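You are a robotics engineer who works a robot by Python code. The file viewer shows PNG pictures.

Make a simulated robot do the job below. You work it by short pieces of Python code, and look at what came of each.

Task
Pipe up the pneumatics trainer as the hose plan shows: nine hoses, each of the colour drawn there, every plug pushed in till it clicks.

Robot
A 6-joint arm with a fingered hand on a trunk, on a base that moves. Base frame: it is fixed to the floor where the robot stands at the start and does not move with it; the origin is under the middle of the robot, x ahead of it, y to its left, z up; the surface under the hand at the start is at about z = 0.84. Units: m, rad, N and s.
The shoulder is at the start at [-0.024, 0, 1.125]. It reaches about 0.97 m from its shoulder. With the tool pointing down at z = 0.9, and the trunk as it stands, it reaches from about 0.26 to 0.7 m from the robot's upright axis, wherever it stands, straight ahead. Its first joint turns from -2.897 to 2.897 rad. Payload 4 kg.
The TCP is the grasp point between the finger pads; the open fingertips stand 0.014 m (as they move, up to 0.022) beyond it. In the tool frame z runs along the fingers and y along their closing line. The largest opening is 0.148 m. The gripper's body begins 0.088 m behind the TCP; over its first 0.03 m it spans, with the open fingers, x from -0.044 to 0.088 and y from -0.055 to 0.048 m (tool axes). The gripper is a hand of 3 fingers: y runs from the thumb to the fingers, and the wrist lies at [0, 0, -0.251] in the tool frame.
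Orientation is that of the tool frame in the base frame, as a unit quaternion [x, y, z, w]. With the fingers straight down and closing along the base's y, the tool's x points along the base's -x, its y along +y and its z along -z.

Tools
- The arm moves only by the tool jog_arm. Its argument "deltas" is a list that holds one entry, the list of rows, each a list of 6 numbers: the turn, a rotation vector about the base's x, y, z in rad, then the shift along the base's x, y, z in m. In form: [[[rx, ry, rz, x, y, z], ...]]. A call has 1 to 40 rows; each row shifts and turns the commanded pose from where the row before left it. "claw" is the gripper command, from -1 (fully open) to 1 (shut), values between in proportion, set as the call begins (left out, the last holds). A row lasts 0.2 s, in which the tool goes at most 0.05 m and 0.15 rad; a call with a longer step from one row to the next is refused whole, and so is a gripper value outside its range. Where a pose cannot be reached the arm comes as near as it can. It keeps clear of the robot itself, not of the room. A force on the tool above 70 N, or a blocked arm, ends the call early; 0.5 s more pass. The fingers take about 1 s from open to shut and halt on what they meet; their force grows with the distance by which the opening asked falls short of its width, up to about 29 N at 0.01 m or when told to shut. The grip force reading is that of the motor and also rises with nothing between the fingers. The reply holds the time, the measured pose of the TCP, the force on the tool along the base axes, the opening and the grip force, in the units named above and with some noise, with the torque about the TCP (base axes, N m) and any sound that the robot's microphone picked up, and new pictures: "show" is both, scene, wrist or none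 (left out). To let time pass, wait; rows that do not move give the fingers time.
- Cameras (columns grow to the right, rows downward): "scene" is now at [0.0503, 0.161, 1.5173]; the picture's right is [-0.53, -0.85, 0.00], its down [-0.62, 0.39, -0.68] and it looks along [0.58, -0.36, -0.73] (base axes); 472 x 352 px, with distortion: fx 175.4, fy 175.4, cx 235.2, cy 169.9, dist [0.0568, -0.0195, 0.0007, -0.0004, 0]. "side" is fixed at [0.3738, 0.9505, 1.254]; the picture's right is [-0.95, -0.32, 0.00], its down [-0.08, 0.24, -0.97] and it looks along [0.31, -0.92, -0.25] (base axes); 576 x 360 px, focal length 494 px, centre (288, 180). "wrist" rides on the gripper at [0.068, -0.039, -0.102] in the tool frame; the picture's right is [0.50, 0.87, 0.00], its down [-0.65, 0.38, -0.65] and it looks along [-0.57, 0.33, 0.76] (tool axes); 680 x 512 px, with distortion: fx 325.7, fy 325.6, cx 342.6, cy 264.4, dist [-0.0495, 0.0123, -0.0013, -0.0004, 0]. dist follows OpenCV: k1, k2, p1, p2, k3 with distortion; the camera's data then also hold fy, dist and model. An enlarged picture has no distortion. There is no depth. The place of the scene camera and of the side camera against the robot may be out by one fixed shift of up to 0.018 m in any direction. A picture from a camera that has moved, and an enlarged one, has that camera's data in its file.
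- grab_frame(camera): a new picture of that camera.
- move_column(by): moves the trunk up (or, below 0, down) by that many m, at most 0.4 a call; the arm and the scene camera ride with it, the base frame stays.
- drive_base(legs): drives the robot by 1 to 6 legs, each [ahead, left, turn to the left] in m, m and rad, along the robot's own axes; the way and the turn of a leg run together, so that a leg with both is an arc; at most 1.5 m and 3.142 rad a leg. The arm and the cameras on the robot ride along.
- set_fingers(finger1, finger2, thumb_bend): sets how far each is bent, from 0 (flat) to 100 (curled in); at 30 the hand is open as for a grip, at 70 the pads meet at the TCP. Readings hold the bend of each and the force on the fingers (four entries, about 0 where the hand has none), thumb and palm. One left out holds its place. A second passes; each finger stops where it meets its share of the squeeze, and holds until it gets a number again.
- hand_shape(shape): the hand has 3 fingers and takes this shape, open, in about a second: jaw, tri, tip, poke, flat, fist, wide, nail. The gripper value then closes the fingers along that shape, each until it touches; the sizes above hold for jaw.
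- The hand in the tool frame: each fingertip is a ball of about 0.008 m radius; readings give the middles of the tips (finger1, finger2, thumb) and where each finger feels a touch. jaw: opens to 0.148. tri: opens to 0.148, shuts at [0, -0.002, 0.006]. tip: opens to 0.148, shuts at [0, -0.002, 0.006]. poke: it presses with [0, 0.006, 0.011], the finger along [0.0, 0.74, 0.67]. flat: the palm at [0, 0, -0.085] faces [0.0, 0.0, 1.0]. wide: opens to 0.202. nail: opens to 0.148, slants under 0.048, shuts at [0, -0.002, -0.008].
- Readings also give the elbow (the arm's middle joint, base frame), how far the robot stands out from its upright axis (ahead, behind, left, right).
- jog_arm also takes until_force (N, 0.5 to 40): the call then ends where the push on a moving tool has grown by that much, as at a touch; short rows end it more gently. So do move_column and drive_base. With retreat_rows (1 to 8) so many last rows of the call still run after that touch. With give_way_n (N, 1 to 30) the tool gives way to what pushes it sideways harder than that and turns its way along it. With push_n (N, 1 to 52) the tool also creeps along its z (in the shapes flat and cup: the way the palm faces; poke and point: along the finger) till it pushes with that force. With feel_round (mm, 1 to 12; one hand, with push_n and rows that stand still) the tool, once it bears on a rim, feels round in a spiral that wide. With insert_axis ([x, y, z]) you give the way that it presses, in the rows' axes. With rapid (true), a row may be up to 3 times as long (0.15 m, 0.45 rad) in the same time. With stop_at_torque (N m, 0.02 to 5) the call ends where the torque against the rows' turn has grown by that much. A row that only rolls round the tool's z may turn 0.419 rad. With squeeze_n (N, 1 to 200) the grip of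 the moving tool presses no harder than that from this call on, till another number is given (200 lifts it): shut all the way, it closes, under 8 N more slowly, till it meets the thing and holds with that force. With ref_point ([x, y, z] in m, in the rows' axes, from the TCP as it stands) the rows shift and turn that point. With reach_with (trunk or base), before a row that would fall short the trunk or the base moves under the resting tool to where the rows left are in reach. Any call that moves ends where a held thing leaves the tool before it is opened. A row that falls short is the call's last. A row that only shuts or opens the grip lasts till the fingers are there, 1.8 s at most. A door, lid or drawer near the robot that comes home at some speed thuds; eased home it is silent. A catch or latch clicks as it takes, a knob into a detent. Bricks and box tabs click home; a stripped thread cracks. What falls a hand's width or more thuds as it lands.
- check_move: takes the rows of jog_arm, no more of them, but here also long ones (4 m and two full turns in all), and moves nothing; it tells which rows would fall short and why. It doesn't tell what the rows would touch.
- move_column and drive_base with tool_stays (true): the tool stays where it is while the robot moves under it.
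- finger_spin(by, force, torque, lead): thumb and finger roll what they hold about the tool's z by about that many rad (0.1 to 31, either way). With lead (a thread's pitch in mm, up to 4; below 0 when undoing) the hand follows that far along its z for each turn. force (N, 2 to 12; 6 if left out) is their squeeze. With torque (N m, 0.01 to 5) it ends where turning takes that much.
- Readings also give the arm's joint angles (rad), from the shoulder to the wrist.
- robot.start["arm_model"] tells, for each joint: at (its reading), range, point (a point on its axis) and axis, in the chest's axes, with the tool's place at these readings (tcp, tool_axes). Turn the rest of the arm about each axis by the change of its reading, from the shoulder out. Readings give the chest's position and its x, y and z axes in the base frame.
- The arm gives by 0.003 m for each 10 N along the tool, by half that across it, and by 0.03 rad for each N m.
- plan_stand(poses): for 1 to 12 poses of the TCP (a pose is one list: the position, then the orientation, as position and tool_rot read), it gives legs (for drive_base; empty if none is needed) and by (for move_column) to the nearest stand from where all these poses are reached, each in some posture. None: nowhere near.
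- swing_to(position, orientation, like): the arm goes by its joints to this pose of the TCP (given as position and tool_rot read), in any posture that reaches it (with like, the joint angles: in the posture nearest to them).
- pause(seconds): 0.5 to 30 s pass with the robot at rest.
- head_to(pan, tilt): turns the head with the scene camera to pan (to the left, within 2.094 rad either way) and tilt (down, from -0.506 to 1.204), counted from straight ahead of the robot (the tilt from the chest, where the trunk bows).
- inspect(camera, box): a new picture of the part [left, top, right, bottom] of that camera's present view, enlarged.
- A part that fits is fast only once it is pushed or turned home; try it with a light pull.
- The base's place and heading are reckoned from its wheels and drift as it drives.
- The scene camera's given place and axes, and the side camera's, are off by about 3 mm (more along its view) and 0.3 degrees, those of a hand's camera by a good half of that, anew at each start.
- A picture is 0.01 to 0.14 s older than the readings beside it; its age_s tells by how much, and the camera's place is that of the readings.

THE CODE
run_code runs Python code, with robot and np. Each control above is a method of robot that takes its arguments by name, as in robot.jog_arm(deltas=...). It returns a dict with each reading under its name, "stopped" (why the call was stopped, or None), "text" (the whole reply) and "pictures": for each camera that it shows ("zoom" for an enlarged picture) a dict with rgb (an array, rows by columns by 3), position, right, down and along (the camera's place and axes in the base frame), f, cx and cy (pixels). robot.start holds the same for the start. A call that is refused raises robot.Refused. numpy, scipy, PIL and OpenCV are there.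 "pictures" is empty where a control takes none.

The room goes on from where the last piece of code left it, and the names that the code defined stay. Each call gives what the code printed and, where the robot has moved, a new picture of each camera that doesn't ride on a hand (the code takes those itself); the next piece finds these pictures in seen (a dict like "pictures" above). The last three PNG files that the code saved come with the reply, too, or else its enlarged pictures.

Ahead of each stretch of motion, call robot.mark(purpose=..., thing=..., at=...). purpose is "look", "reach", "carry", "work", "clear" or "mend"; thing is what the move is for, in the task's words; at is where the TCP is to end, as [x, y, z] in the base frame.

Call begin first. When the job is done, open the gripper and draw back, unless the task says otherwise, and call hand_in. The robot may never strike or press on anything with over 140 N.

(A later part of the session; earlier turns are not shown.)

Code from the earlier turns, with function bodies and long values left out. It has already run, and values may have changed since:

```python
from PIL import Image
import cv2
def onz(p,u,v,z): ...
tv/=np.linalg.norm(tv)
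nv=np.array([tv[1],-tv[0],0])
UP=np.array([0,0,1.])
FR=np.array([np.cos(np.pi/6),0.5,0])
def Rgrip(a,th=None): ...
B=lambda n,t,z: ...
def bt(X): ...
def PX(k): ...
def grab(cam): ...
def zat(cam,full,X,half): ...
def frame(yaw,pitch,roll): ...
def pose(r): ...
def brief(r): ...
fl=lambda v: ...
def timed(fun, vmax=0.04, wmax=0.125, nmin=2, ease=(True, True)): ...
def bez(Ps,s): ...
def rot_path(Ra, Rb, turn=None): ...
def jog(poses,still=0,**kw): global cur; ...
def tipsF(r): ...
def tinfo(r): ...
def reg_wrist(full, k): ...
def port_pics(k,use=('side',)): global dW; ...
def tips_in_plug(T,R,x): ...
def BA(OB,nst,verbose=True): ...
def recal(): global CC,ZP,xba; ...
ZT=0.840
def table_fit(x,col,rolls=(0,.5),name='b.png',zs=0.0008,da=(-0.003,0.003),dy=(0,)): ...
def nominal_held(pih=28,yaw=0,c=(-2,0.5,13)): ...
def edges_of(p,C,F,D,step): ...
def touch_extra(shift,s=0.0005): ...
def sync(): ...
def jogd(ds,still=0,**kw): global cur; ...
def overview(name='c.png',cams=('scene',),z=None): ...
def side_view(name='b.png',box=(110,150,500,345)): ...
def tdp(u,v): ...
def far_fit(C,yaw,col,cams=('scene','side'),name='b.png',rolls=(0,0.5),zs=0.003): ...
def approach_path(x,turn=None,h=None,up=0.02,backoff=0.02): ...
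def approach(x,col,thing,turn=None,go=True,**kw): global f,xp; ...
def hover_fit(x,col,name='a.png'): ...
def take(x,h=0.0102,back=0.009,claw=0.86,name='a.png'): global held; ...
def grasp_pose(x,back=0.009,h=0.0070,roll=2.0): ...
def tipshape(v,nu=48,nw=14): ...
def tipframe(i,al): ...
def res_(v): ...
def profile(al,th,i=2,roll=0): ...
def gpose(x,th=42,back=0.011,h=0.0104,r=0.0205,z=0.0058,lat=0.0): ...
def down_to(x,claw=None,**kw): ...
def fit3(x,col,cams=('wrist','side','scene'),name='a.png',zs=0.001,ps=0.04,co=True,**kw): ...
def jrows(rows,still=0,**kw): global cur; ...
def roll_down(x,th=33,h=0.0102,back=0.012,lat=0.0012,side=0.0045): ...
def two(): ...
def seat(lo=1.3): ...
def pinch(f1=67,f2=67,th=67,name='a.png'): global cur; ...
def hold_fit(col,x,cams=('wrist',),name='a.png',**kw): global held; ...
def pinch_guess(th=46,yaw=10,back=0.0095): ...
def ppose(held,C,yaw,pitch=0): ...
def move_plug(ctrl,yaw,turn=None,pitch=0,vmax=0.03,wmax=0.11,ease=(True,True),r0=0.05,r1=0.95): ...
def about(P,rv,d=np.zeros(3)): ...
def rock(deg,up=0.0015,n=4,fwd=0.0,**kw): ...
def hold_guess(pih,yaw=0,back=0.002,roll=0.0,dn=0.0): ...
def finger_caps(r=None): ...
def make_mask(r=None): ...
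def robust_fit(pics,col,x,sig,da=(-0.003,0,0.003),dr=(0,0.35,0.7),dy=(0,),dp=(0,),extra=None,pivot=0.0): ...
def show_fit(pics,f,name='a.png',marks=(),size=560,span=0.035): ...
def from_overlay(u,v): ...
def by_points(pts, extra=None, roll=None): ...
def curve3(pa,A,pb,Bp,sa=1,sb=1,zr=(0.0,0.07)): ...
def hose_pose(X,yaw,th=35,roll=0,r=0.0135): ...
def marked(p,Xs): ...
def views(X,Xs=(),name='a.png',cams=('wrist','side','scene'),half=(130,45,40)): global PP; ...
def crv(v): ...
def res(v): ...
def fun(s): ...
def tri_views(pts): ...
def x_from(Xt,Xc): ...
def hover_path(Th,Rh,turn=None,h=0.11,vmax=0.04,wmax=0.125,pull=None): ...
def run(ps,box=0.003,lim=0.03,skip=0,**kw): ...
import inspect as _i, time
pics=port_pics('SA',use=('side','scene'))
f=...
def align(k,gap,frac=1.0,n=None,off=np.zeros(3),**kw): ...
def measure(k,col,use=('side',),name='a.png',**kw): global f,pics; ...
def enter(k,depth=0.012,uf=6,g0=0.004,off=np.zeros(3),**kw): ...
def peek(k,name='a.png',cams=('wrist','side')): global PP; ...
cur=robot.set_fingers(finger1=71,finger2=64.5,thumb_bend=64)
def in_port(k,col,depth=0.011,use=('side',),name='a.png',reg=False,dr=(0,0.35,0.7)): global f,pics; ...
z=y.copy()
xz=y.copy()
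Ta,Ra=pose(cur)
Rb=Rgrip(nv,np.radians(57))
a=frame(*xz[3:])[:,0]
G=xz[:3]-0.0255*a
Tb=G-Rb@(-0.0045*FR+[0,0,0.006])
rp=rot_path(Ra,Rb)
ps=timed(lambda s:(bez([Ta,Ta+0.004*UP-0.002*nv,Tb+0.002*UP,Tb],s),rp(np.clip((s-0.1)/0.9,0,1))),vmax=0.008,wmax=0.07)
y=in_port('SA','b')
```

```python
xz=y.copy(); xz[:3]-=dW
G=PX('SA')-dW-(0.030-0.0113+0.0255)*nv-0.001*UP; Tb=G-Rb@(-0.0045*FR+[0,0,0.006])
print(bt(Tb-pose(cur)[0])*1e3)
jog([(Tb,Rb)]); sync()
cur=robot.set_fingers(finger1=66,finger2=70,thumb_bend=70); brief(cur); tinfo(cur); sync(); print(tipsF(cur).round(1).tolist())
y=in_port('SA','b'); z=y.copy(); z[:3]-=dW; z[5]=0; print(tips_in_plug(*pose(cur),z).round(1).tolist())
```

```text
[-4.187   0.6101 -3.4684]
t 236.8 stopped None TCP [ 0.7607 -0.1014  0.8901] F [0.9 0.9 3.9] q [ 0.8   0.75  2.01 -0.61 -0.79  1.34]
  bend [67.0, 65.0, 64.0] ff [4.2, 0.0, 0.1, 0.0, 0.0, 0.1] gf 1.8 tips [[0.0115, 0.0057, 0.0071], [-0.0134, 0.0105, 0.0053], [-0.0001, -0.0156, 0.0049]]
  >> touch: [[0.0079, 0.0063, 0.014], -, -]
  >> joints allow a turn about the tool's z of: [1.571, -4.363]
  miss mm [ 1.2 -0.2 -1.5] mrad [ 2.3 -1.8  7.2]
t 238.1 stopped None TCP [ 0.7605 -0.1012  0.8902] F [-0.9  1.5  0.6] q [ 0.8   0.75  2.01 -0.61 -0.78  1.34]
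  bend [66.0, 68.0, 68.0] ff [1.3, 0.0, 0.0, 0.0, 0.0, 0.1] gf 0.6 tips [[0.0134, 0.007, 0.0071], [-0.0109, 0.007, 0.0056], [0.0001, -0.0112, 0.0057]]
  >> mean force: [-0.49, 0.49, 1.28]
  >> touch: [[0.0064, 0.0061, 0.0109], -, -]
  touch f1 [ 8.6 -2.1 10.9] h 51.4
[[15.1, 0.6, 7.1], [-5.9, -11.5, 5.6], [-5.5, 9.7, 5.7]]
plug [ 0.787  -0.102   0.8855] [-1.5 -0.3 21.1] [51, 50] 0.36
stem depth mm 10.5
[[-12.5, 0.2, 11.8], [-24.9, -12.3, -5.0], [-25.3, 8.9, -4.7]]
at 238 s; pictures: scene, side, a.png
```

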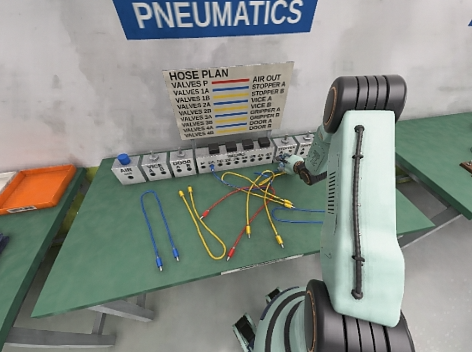

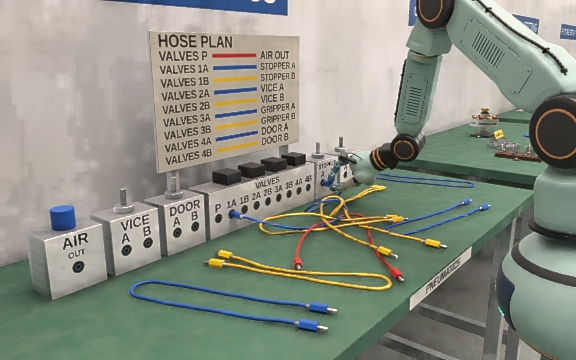

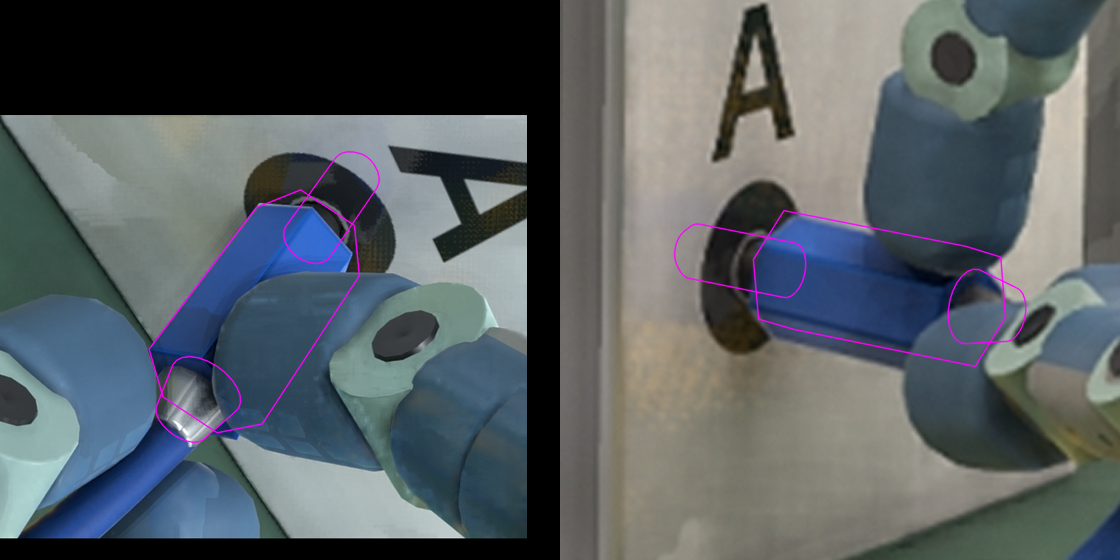

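```python
robot.mark(purpose='work',thing='push the blue plug home in STOPPER A',at=fl(pose(cur)[0]+0.012*nv))
jogd([(1,0,2),(2,0,1)]+[(2,0,0)]*6,until_force=22,squeeze_n=14); print(tipsF(cur).round(1).tolist())
y=in_port('SA','b',depth=0.014); z=y.copy(); z[:3]-=dW; z[5]=0; print(tips_in_plug(*pose(cur),z).round(1).tolist())
```

```text
t 240.1 stopped None TCP [ 0.7697 -0.1006  0.892 ] F [-14.1   1.7  -1.4] q [ 0.79  0.75  1.97 -0.62 -0.75  1.37]
  bend [66.0, 68.0, 70.0] ff [0.5, 1.7, 0.0, 0.1, 3.1, 0.0] gf 2.7 tips [[0.0134, 0.007, 0.0071], [-0.0096, 0.0056, 0.0065], [-0.0008, -0.0093, 0.0065]]
  >> touch: [[0.0076, 0.0061, 0.0113], [-0.0051, 0.0066, 0.0123], [0.0021, -0.0061, 0.0113]]
  >> joints allow a turn about the tool's z of: [1.571, -4.363]
  >> heard: snap
  touch f1 [ 9.6 -1.5 11.3] h 53.8
  touch f2 [-1.1 -8.3 12.3] h 44.2
  touch th [-1.2  6.3 11.3] h 44.7
  moved [10.3  0.6  2.2]
[[15.1, 0.6, 7.1], [-5.5, -9.6, 6.5], [-5.3, 7.7, 6.5]]
plug [ 0.7923 -0.1026  0.885 ] [ 0.8  0.3 41.8] [57, 38] 0.33
stem depth mm 15.9
[[-7.4, 1.7, 14.5], [-19.5, -8.4, -2.4], [-19.2, 8.9, -2.2]]
at 240 s; pictures: scene, side, a.png
```

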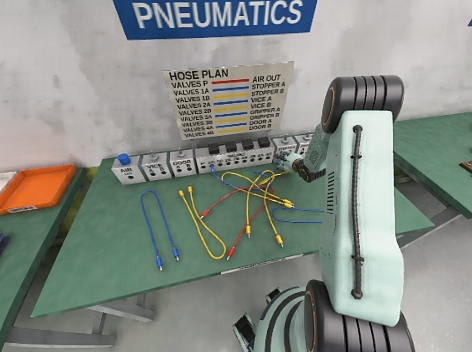

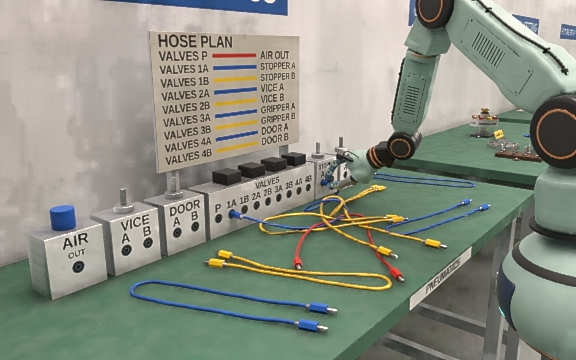

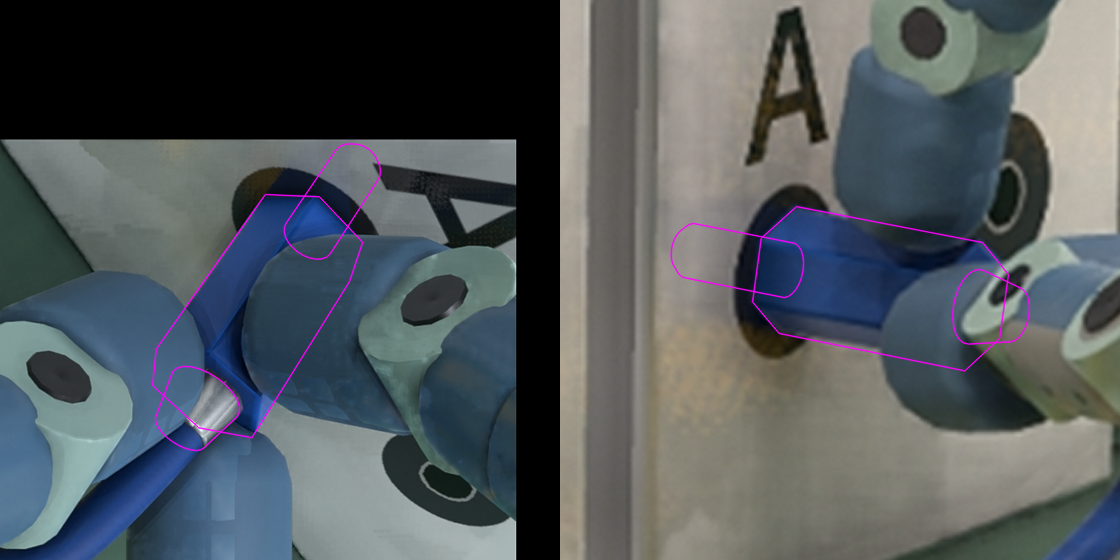

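```python
td=overview('c.png'); side_view('b.png'); print(td.shape)
```

```text
(560, 1300, 3)
at 240 s; pictures: c.png, b.png
```

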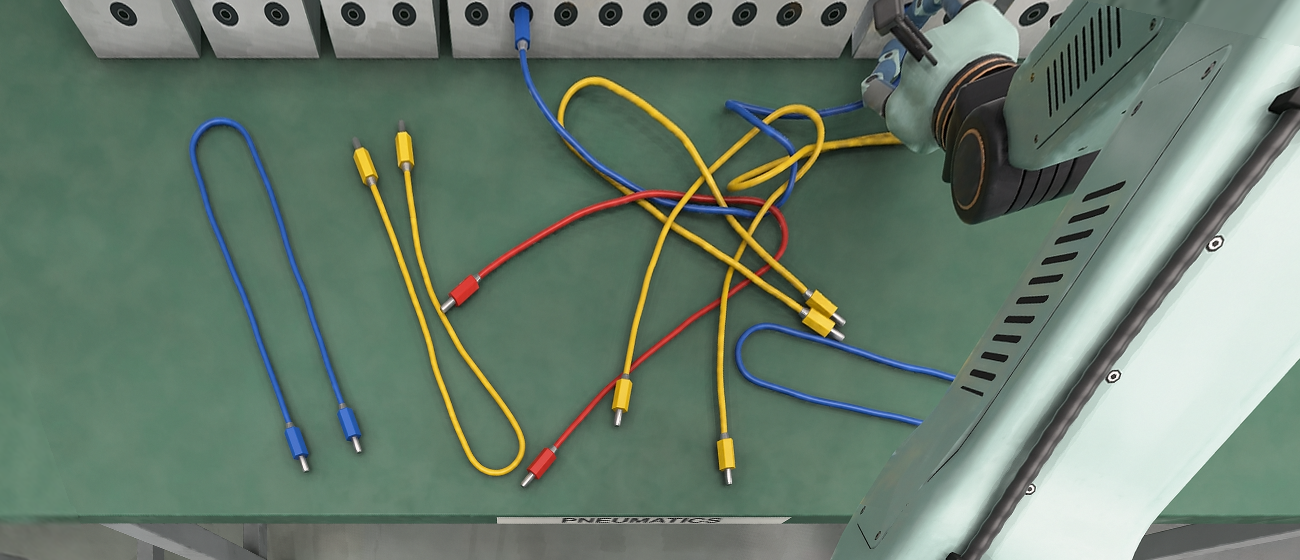

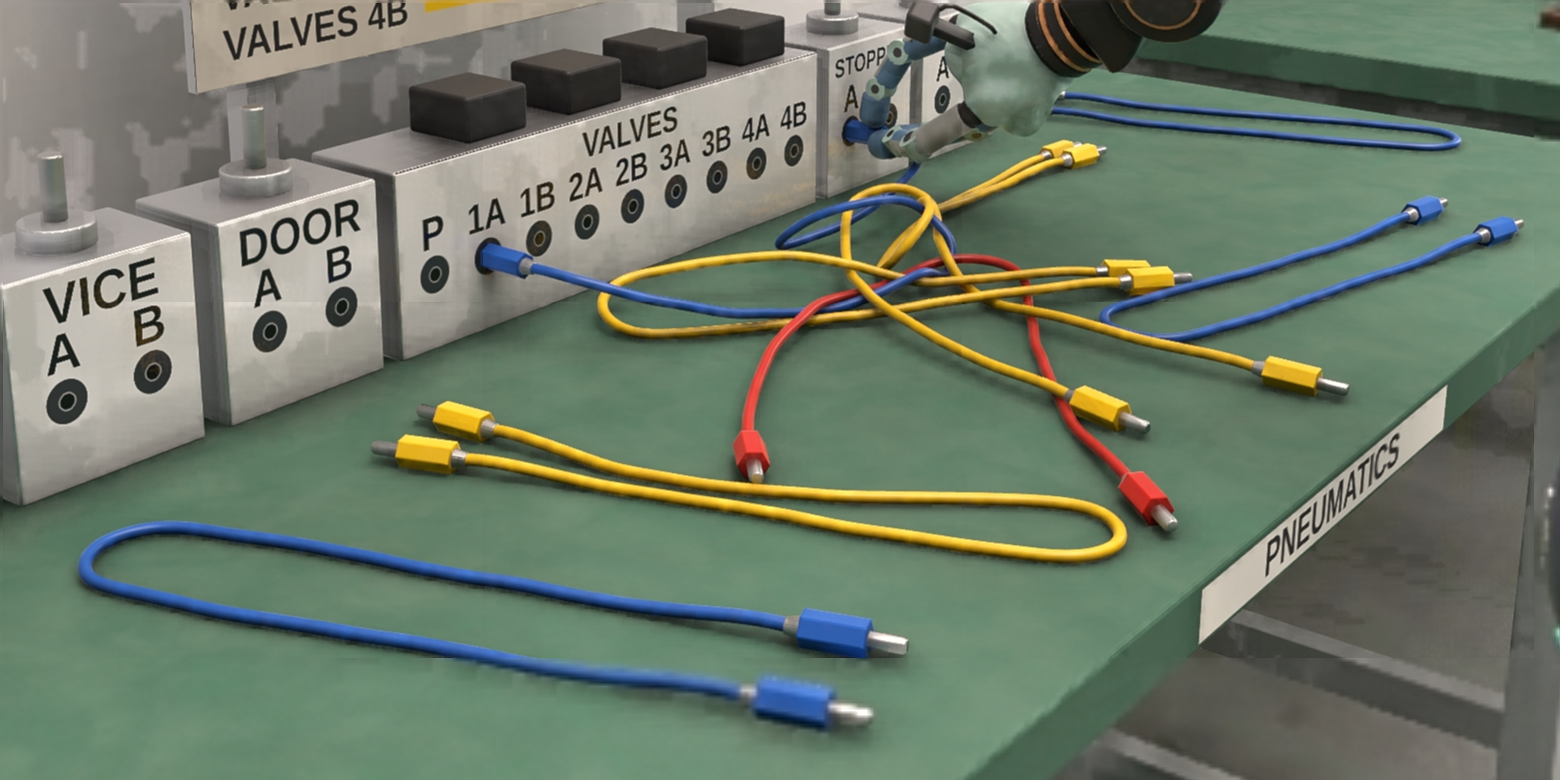

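```python
def zoomat(cam,X,h,name,size=1000):
    p=zat(cam,grab(cam),X,h); im=p['rgb']; Image.fromarray(cv2.resize(im,(size,int(im.shape[0]*size/im.shape[1])),interpolation=cv2.INTER_CUBIC)).save(name); return p
pa=zoomat('scene',B(0.655,0.05,0.86),26,'a.png',1300)
pb=zoomat('side',B(0.655,0.04,0.86),45,'b.png',1300)
pc=zoomat('scene',B(0.58,0.04,0.85),26,'c.png',1300)
```

```text
at 240 s; pictures: a.png, b.png, c.png
```

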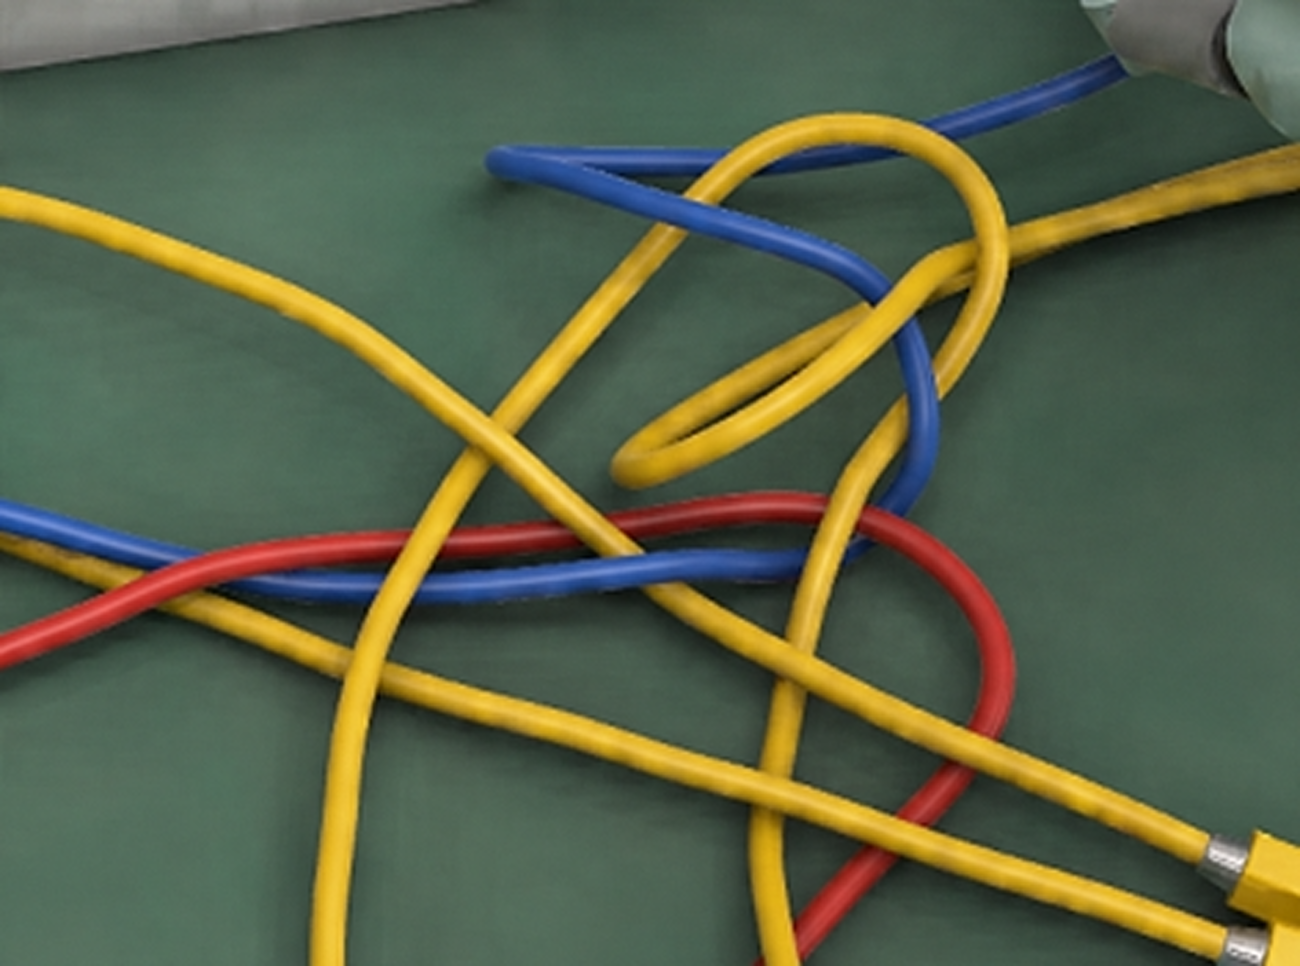

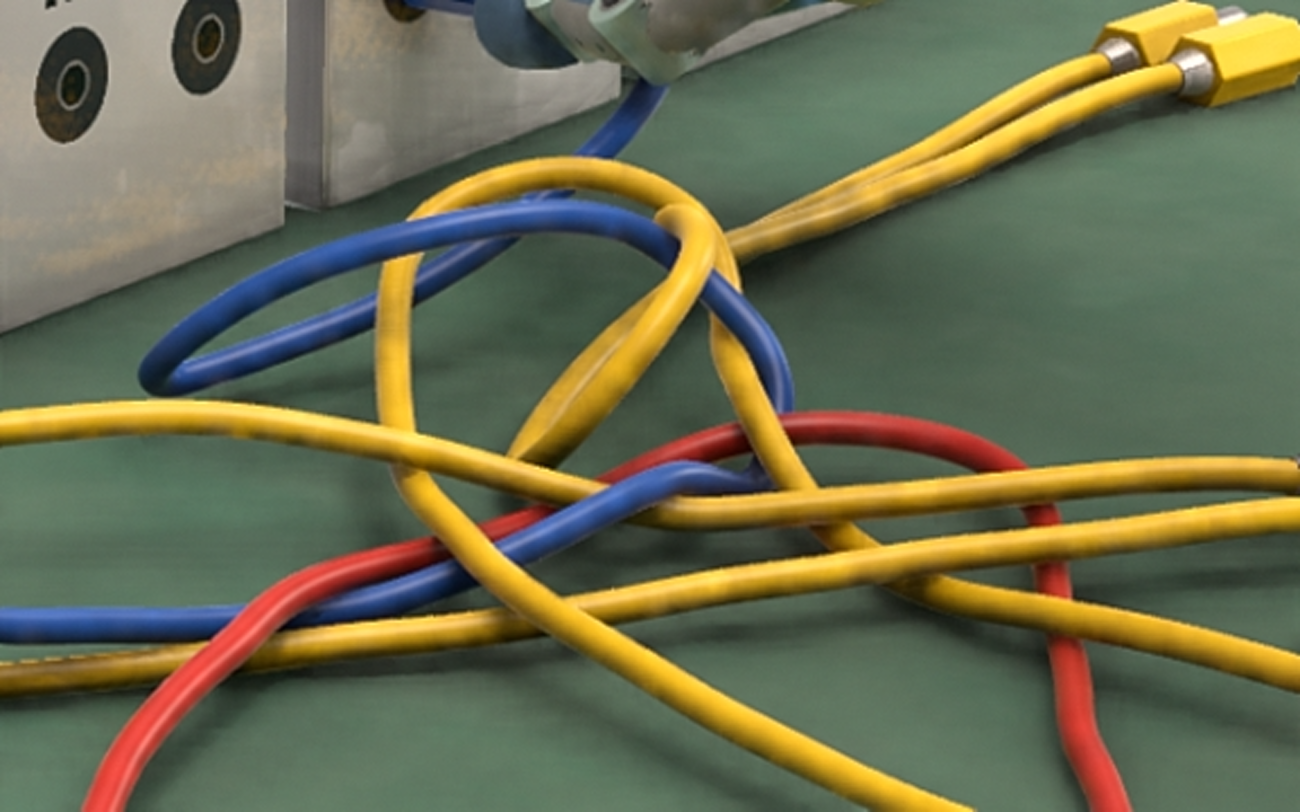

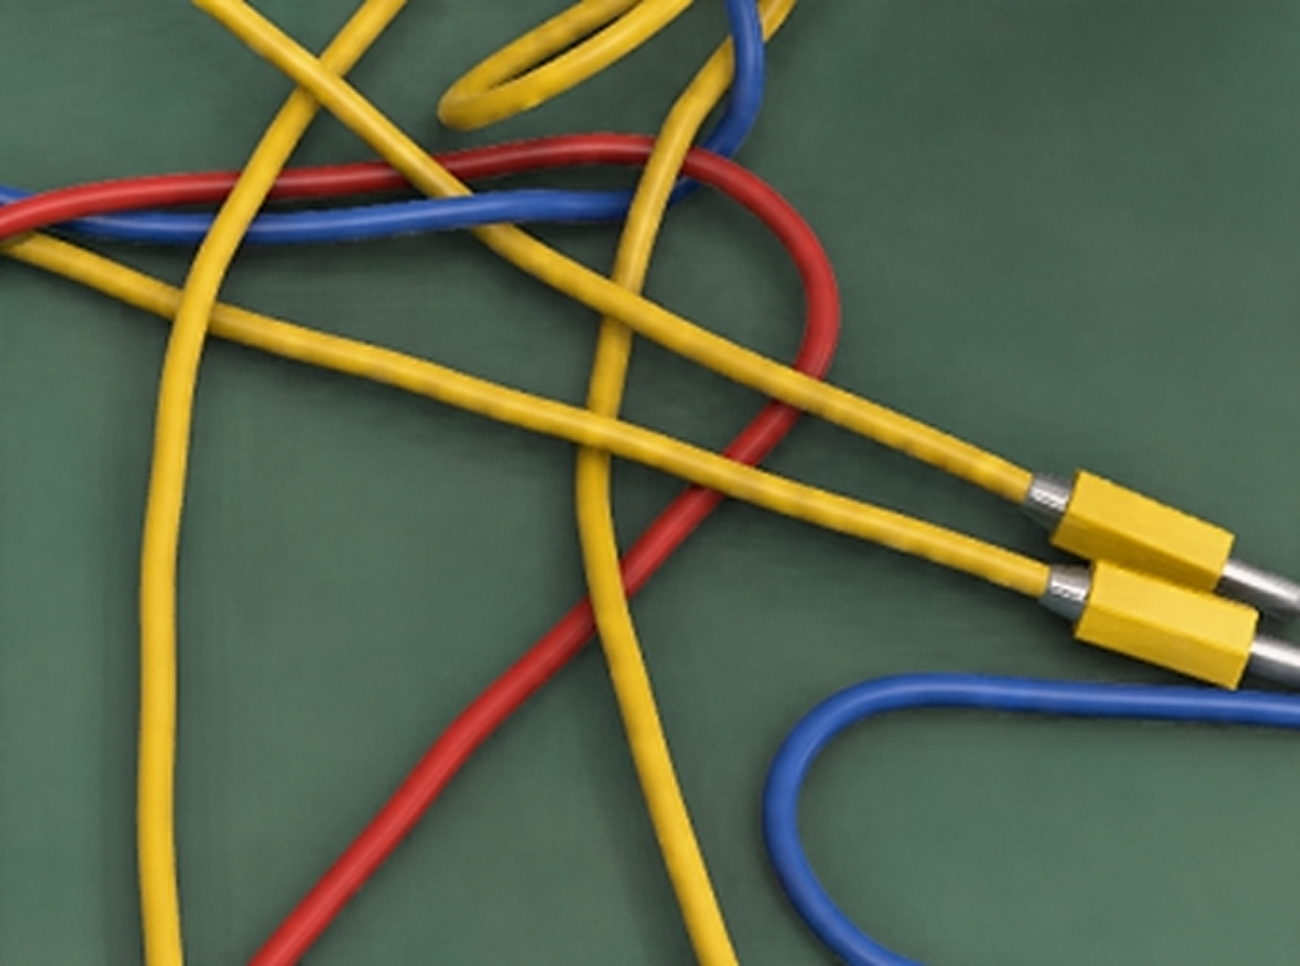

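```python
from scipy.interpolate import splprep, splev
from scipy.spatial import cKDTree
from scipy.optimize import lsq_linear
sA=pa['rgb'].shape[1]/1300
def Z_(u,v): X=bt(onz(pa,u*sA,v*sA,ZT+0.006)); return (X[0]*1e3,X[1]*1e3)
def T_(x,y): return (860-y,780-x)
H0={
 'R':[T_(478,278),T_(530,242),T_(585,213),Z_(0,650),Z_(160,590),Z_(280,555),Z_(425,545),Z_(580,527),Z_(760,503),Z_(845,510),Z_(930,550),Z_(995,640),Z_(985,740),Z_(900,835),Z_(800,945),T_(690,320),T_(628,372),T_(585,412),T_(556,447)],
 'B':[(772,260),T_(535,122-20),T_(560,130),T_(590,158),Z_(0,515),Z_(220,572),Z_(400,590),Z_(655,570),Z_(815,563),Z_(885,520),Z_(922,450),Z_(920,380),Z_(890,305),Z_(830,260),Z_(690,212),Z_(560,190),Z_(490,160),Z_(560,135),Z_(740,158),Z_(920,138),Z_(1120,70),(752,-92),(772,-102)],
 'Y2':[T_(627,375),T_(637,320),T_(652,262),Z_(335,800),Z_(365,670),Z_(400,590),Z_(428,540),Z_(495,435),Z_(600,310),Z_(690,210),Z_(745,155),Z_(850,124),Z_(940,145),Z_(992,240),Z_(975,330),Z_(925,395),Z_(865,465),Z_(840,515),Z_(815,570),Z_(797,660),Z_(772,790),Z_(780,940),T_(722,340),T_(723,433)],
 'Y3':[T_(803,312),Z_(900,835),Z_(775,790),Z_(560,725),Z_(365,672),Z_(160,598),Z_(0,548),T_(585,163),T_(560,140),T_(556,112),T_(572,85),T_(598,79),T_(635,100),Z_(0,200),Z_(300,305),Z_(495,435),Z_(580,522),Z_(655,580),Z_(800,662),Z_(980,750),Z_(1200,848)],
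 'Y4':[T_(1010,170),T_(930,150),Z_(1300,180),Z_(1000,248),Z_(935,268),Z_(895,315),Z_(820,395),Z_(720,455),Z_(640,468),Z_(625,440),Z_(700,370),Z_(790,310),Z_(862,277),Z_(930,235),Z_(1000,205),Z_(1300,130),T_(930,135),T_(1010,150)]}
def resamp(P,n=112):
    tck,_=splprep(np.array(P).T,s=2,k=3); Q=np.array(splev(np.linspace(0,1,2000),tck)).T; s=np.r_[0,np.cumsum(np.linalg.norm(np.diff(Q,axis=0),axis=1))]
    return np.c_[[np.interp(np.linspace(0,s[-1],n),s,Q[:,i]) for i in range(Q.shape[1])]].T,s[-1]
C2={k:resamp(v) for k,v in H0.items()}; print({k:round(v[1]) for k,v in C2.items()})
def crossings(C):
    ks=list(C); out=[]
    for a in range(len(ks)):
        for b in range(a,len(ks)):
            P,Q=C[ks[a]][:,:2],C[ks[b]][:,:2]; d1=np.diff(P,axis=0)[:,None]; d2=np.diff(Q,axis=0)[None]; w=Q[None,:-1]-P[:-1,None]
            cr=lambda u,v:u[...,0]*v[...,1]-u[...,1]*v[...,0]; den=cr(d1,d2); den[np.abs(den)<1e-9]=1e-9; s=cr(w,d2)/den; t=cr(w,d1)/den
            for i,j in zip(*np.nonzero((s>=0)&(s<1)&(t>=0)&(t<1))):
                if a!=b or j>i+1: out.append((ks[a],i+s[i,j],ks[b],j+t[i,j]))
    return out
CR=crossings({k:v[0] for k,v in C2.items()})
for i,c in enumerate(CR): print(i,c[0],round(c[1],1),c[2],round(c[3],1),C2[c[0]][0][int(c[1])].round())
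```

```text
{'R': 666, 'B': 624, 'Y2': 707, 'Y3': 718, 'Y4': 594}
0 R 31.6 B 29.5 [665. 138.]
1 R 53.2 B 52.8 [652.   8.]
2 R 38.4 Y2 30.0 [665.  96.]
3 R 51.9 Y2 73.4 [659.  18.]
4 R 73.3 Y2 89.6 [564.  54.]
5 R 93.7 Y2 0.4 [491. 149.]
6 R 29.3 Y3 31.9 [663. 149.]
7 R 43.7 Y3 91.4 [662.  66.]
8 R 63.2 Y3 104.5 [599.   6.]
9 R 67.3 Y3 9.4 [585.  25.]
10 B 35.8 Y2 28.2 [656. 105.]
11 B 50.0 Y2 75.5 [645.  27.]
12 B 59.1 Y2 67.9 [680. -12.]
13 B 71.5 Y2 46.2 [735.  17.]
14 B 88.7 Y2 49.3 [749.   7.]
15 B 95.5 Y2 55.7 [745. -32.]
16 B 9.2 Y3 48.6 [735. 225.]
17 B 43.9 Y3 93.6 [651.  60.]
18 B 62.8 Y4 42.1 [697. -13.]
19 B 64.8 Y4 68.7 [708. -11.]
20 Y2 24.9 Y3 25.0 [632. 114.]
21 Y2 34.8 Y3 87.2 [683.  77.]
22 Y2 79.3 Y3 98.8 [626.  32.]
23 Y2 84.0 Y3 13.2 [603.  44.]
24 Y2 59.4 Y4 75.0 [727. -41.]
25 Y2 61.1 Y4 36.5 [714. -39.]
26 Y3 64.5 Y3 68.9 [770. 158.]
at 240 s; pictures: none, as the robot has not moved
```

```python
H0['Y3'].remove(T_(635,100))
C2={k:resamp(v) for k,v in H0.items()}; CR=crossings({k:v[0] for k,v in C2.items()}); print(len(CR))
OV=[1,1,0,0,0,0,1,0,0,0,0,0,1,1,0,0,1,1,0,1,1,0,0,0,1,1]
NB=112
def lift(C,CR,OV):
    ks=list(C); n=NB*len(ks); A=[];b=[]
    D2=np.diff(np.eye(NB),2,axis=0)
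    for i in range(len(ks)):
        M=np.zeros((NB-2,n)); M[:,i*NB:(i+1)*NB]=D2*2; A.append(M); b.append(np.zeros(NB-2))
    A.append(np.eye(n)*0.1); b.append(np.full(n,0.8))
    for (a,s,c,t),o in zip(CR,OV):
        r=np.zeros(n)
        for k,u,sg in((a,s,1),(c,t,-1)):
            i=ks.index(k)*NB+int(u); f_=u-int(u); r[i]+=sg*(1-f_); r[i+1]+=sg*f_
        A.append(r[None]*10); b.append([10*(9 if o else -9)])
    z=lsq_linear(np.vstack(A),np.concatenate(b),bounds=(3,80)).x
    return {k:np.c_[C[k],z[i*NB:(i+1)*NB]] for i,k in enumerate(ks)}
C3=lift({k:v[0] for k,v in C2.items()},CR,OV)
PT={k:bt(PX(k))[1]*1e3 for k in 'AIR VA VB DA DB P 1A 1B 2A 2B 3A 3B 4A 4B SA SB GA GB'.split()}
class Sim:
    def __init__(s,C,L=None):
        s.ks=list(C); s.X=np.array([C[k] for k in s.ks],float); s.V=np.zeros_like(s.X); s.l=np.linalg.norm(np.diff(s.X,axis=1),axis=2).mean(1); s.pin={}; s.kb=0.014; s.it=0
    def copy(s):
        import copy; return copy.deepcopy(s)
    def port(s,k,e,p):
        h=s.ks.index(k); i0,i1=(0,1) if e==0 else (NB-1,NB-2); s.pin[(h,i0)]=np.array([772,PT[p],45.]); s.pin[(h,i1)]=np.array([766,PT[p],45.])
    def step(s,n,damp=0.003):
        X,V=s.X,s.V; Xf=X.reshape(-1,3); pi=np.array([h*NB+i for h,i in s.pin],int); N=len(Xf)
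        for it in range(n):
            if it%12==0:
                pr=cKDTree(Xf).query_pairs(13,output_type='ndarray'); pr=pr[(np.abs(pr[:,0]-pr[:,1])>2)|(pr[:,0]//NB!=pr[:,1]//NB)]; a,b=pr.T
            d=X[:,1:]-X[:,:-1]; ln=np.sqrt((d*d).sum(2)); s.T=0.3*(ln-s.l[:,None]); g=d*(s.T/ln)[...,None]; F=np.zeros_like(X); F[:,:-1]+=g; F[:,1:]-=g
            c=(d[:,1:]-d[:,:-1])*s.kb; F[:,1:-1]+=2*c; F[:,:-2]-=c; F[:,2:]-=c
            Ff=F.reshape(-1,3); e=Xf[a]-Xf[b]; r=np.sqrt((e*e).sum(1)); m=r<8
            if m.any():
                w=e[m]*(0.15*(8-r[m])/r[m])[:,None]
                for j in range(3): Ff[:,j]+=np.bincount(a[m],w[:,j],N)-np.bincount(b[m],w[:,j],N)
            Ff[:,2]-=1e-4; Ff[::NB,2]-=2e-3; Ff[NB-1::NB,2]-=2e-3; nz=np.maximum(0,3-Xf[:,2])*0.05; Ff[:,2]+=nz; Ff[:,0]-=np.maximum(0,Xf[:,0]-803)*0.05
            Vf=V.reshape(-1,3); Vf+=Ff; Vf*=1-damp; sp=np.sqrt(Vf[:,0]**2+Vf[:,1]**2)+1e-12; Vf[:,:2]*=np.maximum(0,1-0.7*nz/sp)[:,None]; Vf[nz>0,2]*=0.9
            np.clip(Vf,-0.15,0.15,out=Vf); Xf+=Vf
            if len(pi):
                tg=np.array(list(s.pin.values())); Vf[pi]=0; Xf[pi]+=np.clip(tg-Xf[pi],-0.1,0.1)-0
        s.it+=n
    def move(s,k,e,pts,v=0.04):
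        h=s.ks.index(k); i=0 if e==0 else NB-1; P=s.X[h,i].copy(); mx=0
        for Q in pts:
            Q=np.array(Q,float); n=int(np.linalg.norm(Q-P)/(v*24))+1
            for u in np.arange(1,n+1)/n: s.pin[(h,i)]=P+(Q-P)*u; s.step(24); mx=max(mx,s.T[h,[2,-3][e!=0]]/0.03)
            P=Q
        return mx
    def plug(s,k,e,p,h=110,via=()):
        P=s.X[s.ks.index(k),0 if e==0 else -1]; Q=np.array([772,PT[p],45.])
        mx=s.move(k,e,[P+(np.array([700,Q[1],0])-P)*0.1+[0,0,0.6*h]]+list(via)+[[720,Q[1],h*0.8],Q]); s.port(k,e,p); s.step(1200); return round(mx,2)
    def tens(s): return {k:round(float(s.T[i].max()/0.03),2) for i,k in enumerate(s.ks)}
    def draw(s,sc=1.0,tr=(700,-400),nr=(830,330)):
        im=np.full((int((nr[0]-nr[1])*sc),int((tr[0]-tr[1])*sc),3),(50,85,65),np.uint8); col={'R':(220,50,50),'B':(50,100,230),'Y2':(250,220,40),'Y3':(250,160,30),'Y4':(240,240,170),'Y1':(170,220,60)}
        uv=lambda p:(int((tr[0]-p[1])*sc),int((nr[0]-p[0])*sc)); sg=sorted((0.5*(s.X[h,i,2]+s.X[h,i+1,2]),h,i) for h in range(len(s.ks)) for i in range(NB-1))
        for z,h,i in sg: cv2.line(im,uv(s.X[h,i]),uv(s.X[h,i+1]),col[s.ks[h]],max(2,int(4.5*sc)),cv2.LINE_AA)
        for k,t in PT.items(): cv2.putText(im,k,(uv((0,t+12))[0],uv((805,0))[1]),0,0.45*sc,(255,255,255),1,cv2.LINE_AA)
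        return im
    def code(s):
        C={k:s.X[i] for i,k in enumerate(s.ks)}; o={k:[] for k in s.ks}
        for a,u,b,v in crossings(C):
            up=np.interp(u,np.arange(NB),C[a][:,2])>np.interp(v,np.arange(NB),C[b][:,2]); o[a].append((u,('+' if up else '-')+b)); o[b].append((v,('-' if up else '+')+a))
        return {k:' '.join(x[1] for x in sorted(v)) for k,v in o.items()}
S0=Sim(C3); print(S0.code()); S0.port('B',0,'1A'); S0.port('B',1,'SA'); t0=time.time(); S0.step(600,damp=0.3); l0=S0.l.copy()
for u in np.linspace(0,1,30): S0.l=l0+(665/111-l0)*u; S0.step(100,damp=0.02)
S0.step(1500); print(time.time()-t0,S0.code(),S0.tens()); Image.fromarray(S0.draw(1.3)).save('a.png')
```

```text
26
{'R': '+Y3 +B -Y2 -Y3 -Y2 +B -Y3 -Y3 -Y2 -Y2', 'B': '+Y3 -R -Y2 +Y3 -Y2 -R +Y2 -Y4 +Y4 +Y2 -Y2 -Y2', 'Y2': '+R +Y3 +B +R -Y3 -B +B +B +Y4 +Y4 -B +R +B -Y3 -Y3 +R', 'Y3': '+R +Y2 -Y2 -R -B +Y2 +R -B +Y2 +R', 'Y4': '-Y2 +B -B -Y2'}
2.723690986633301 {'R': '+Y3 +B -Y2 -Y3 -Y2 +B -Y3 -Y3 -Y2', 'B': '+Y3 -R -Y2 +Y3 -Y2 -R +Y2 -Y4 +Y4 +Y2', 'Y2': '+Y3 +B +R -Y3 -B +Y4 +Y4 -B +R +B -Y3 -Y3 +R', 'Y3': '+R +Y2 -Y2 -R -B +Y2 +R -B +Y2 +R', 'Y4': '-Y2 +B -B -Y2'} {'R': 0.1, 'B': 0.09, 'Y2': 0.06, 'Y3': 0.07, 'Y4': 0.02}
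at 240 s; pictures: a.png
```

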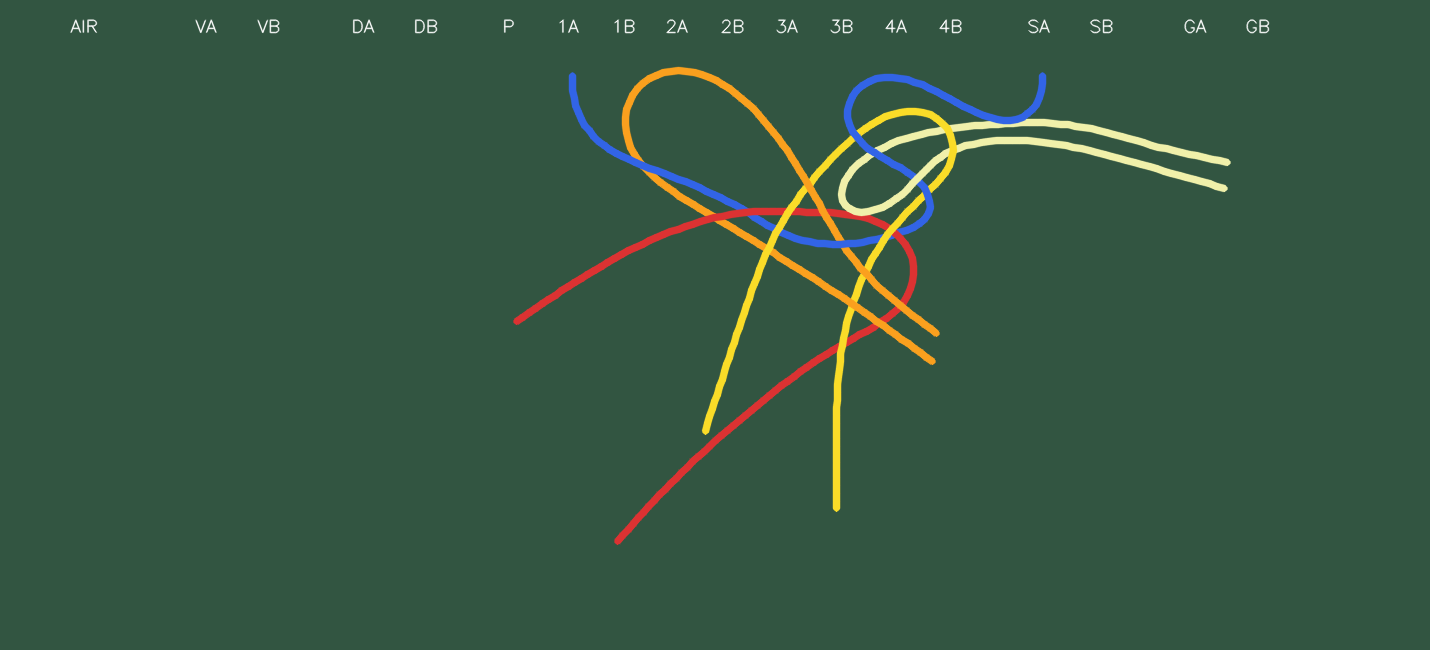

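```python
ENDS={'RL':('R',0),'RR':('R',1),'Y2l':('Y2',0),'Y2r':('Y2',1),'Y3n':('Y3',0),'Y3f':('Y3',1),'Y4a':('Y4',0),'Y4b':('Y4',1)}
def plan(seq,S=None,name='a.png',every=True):
    s=(S or S0).copy(); ims=[]
    for w in seq.split():
        e,p=w.split('>'); mx=s.plug(*ENDS[e],p); print(w,'pull',mx,s.tens()); im=s.draw(0.7,nr=(830,400)); cv2.putText(im,w,(5,im.shape[0]-8),0,0.6,(255,255,255),1); ims.append(im)
    if len(ims)%2: ims.append(ims[-1]*0)
    Image.fromarray(np.vstack([np.hstack(ims[i:i+2]) for i in range(0,len(ims),2)])).save(name); print(s.code()); return s
t0=time.time()
SA_=plan('Y2l>VB RL>AIR Y3n>DB Y3f>4B Y2r>2B RR>P Y4a>3B Y4b>GB'); print(time.time()-t0)
```

```text
Y2l>VB pull 0.7 {'R': 0.07, 'B': 0.09, 'Y2': 0.2, 'Y3': 0.04, 'Y4': 0.09}
RL>AIR pull 0.49 {'R': 0.18, 'B': 0.09, 'Y2': 0.09, 'Y3': 0.06, 'Y4': 0.07}
Y3n>DB pull 0.58 {'R': 0.09, 'B': 0.09, 'Y2': 0.09, 'Y3': 0.09, 'Y4': 0.07}
Y3f>4B pull 0.19 {'R': 0.12, 'B': 0.19, 'Y2': 0.12, 'Y3': 0.09, 'Y4': 0.09}
Y2r>2B pull 0.84 {'R': 0.09, 'B': 0.09, 'Y2': 0.24, 'Y3': 0.09, 'Y4': 0.08}
RR>P pull 0.39 {'R': 0.19, 'B': 0.09, 'Y2': 0.17, 'Y3': 0.1, 'Y4': 0.07}
Y4a>3B pull 0.94 {'R': 0.15, 'B': 0.09, 'Y2': 0.13, 'Y3': 0.09, 'Y4': 0.09}
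Y4b>GB pull 0.4 {'R': 0.13, 'B': 0.09, 'Y2': 0.18, 'Y3': 0.09, 'Y4': 0.19}
{'R': '-Y3 +Y3 -R +B -Y3 -Y3 +B +R +Y2 +Y3', 'B': '+Y3 -Y2 -R +Y3 -Y3 -R +Y2 -Y4 -Y3 +Y4 +Y2 -Y4 -Y3', 'Y2': '-Y3 +Y3 -R +B -Y3 -Y2 -B +Y4 -Y3 +Y4 -B +Y3 +Y2', 'Y3': '+Y2 +R -R -Y2 -R -B +Y2 +R -B +B +R -Y2 +Y4 +B +Y2 -Y4 +Y4 +B', 'Y4': '+B +Y4 +Y3 -Y2 +B -Y3 -B -Y2 -Y4 -Y3'}
40.574228048324585
at 240 s; pictures: a.png
```

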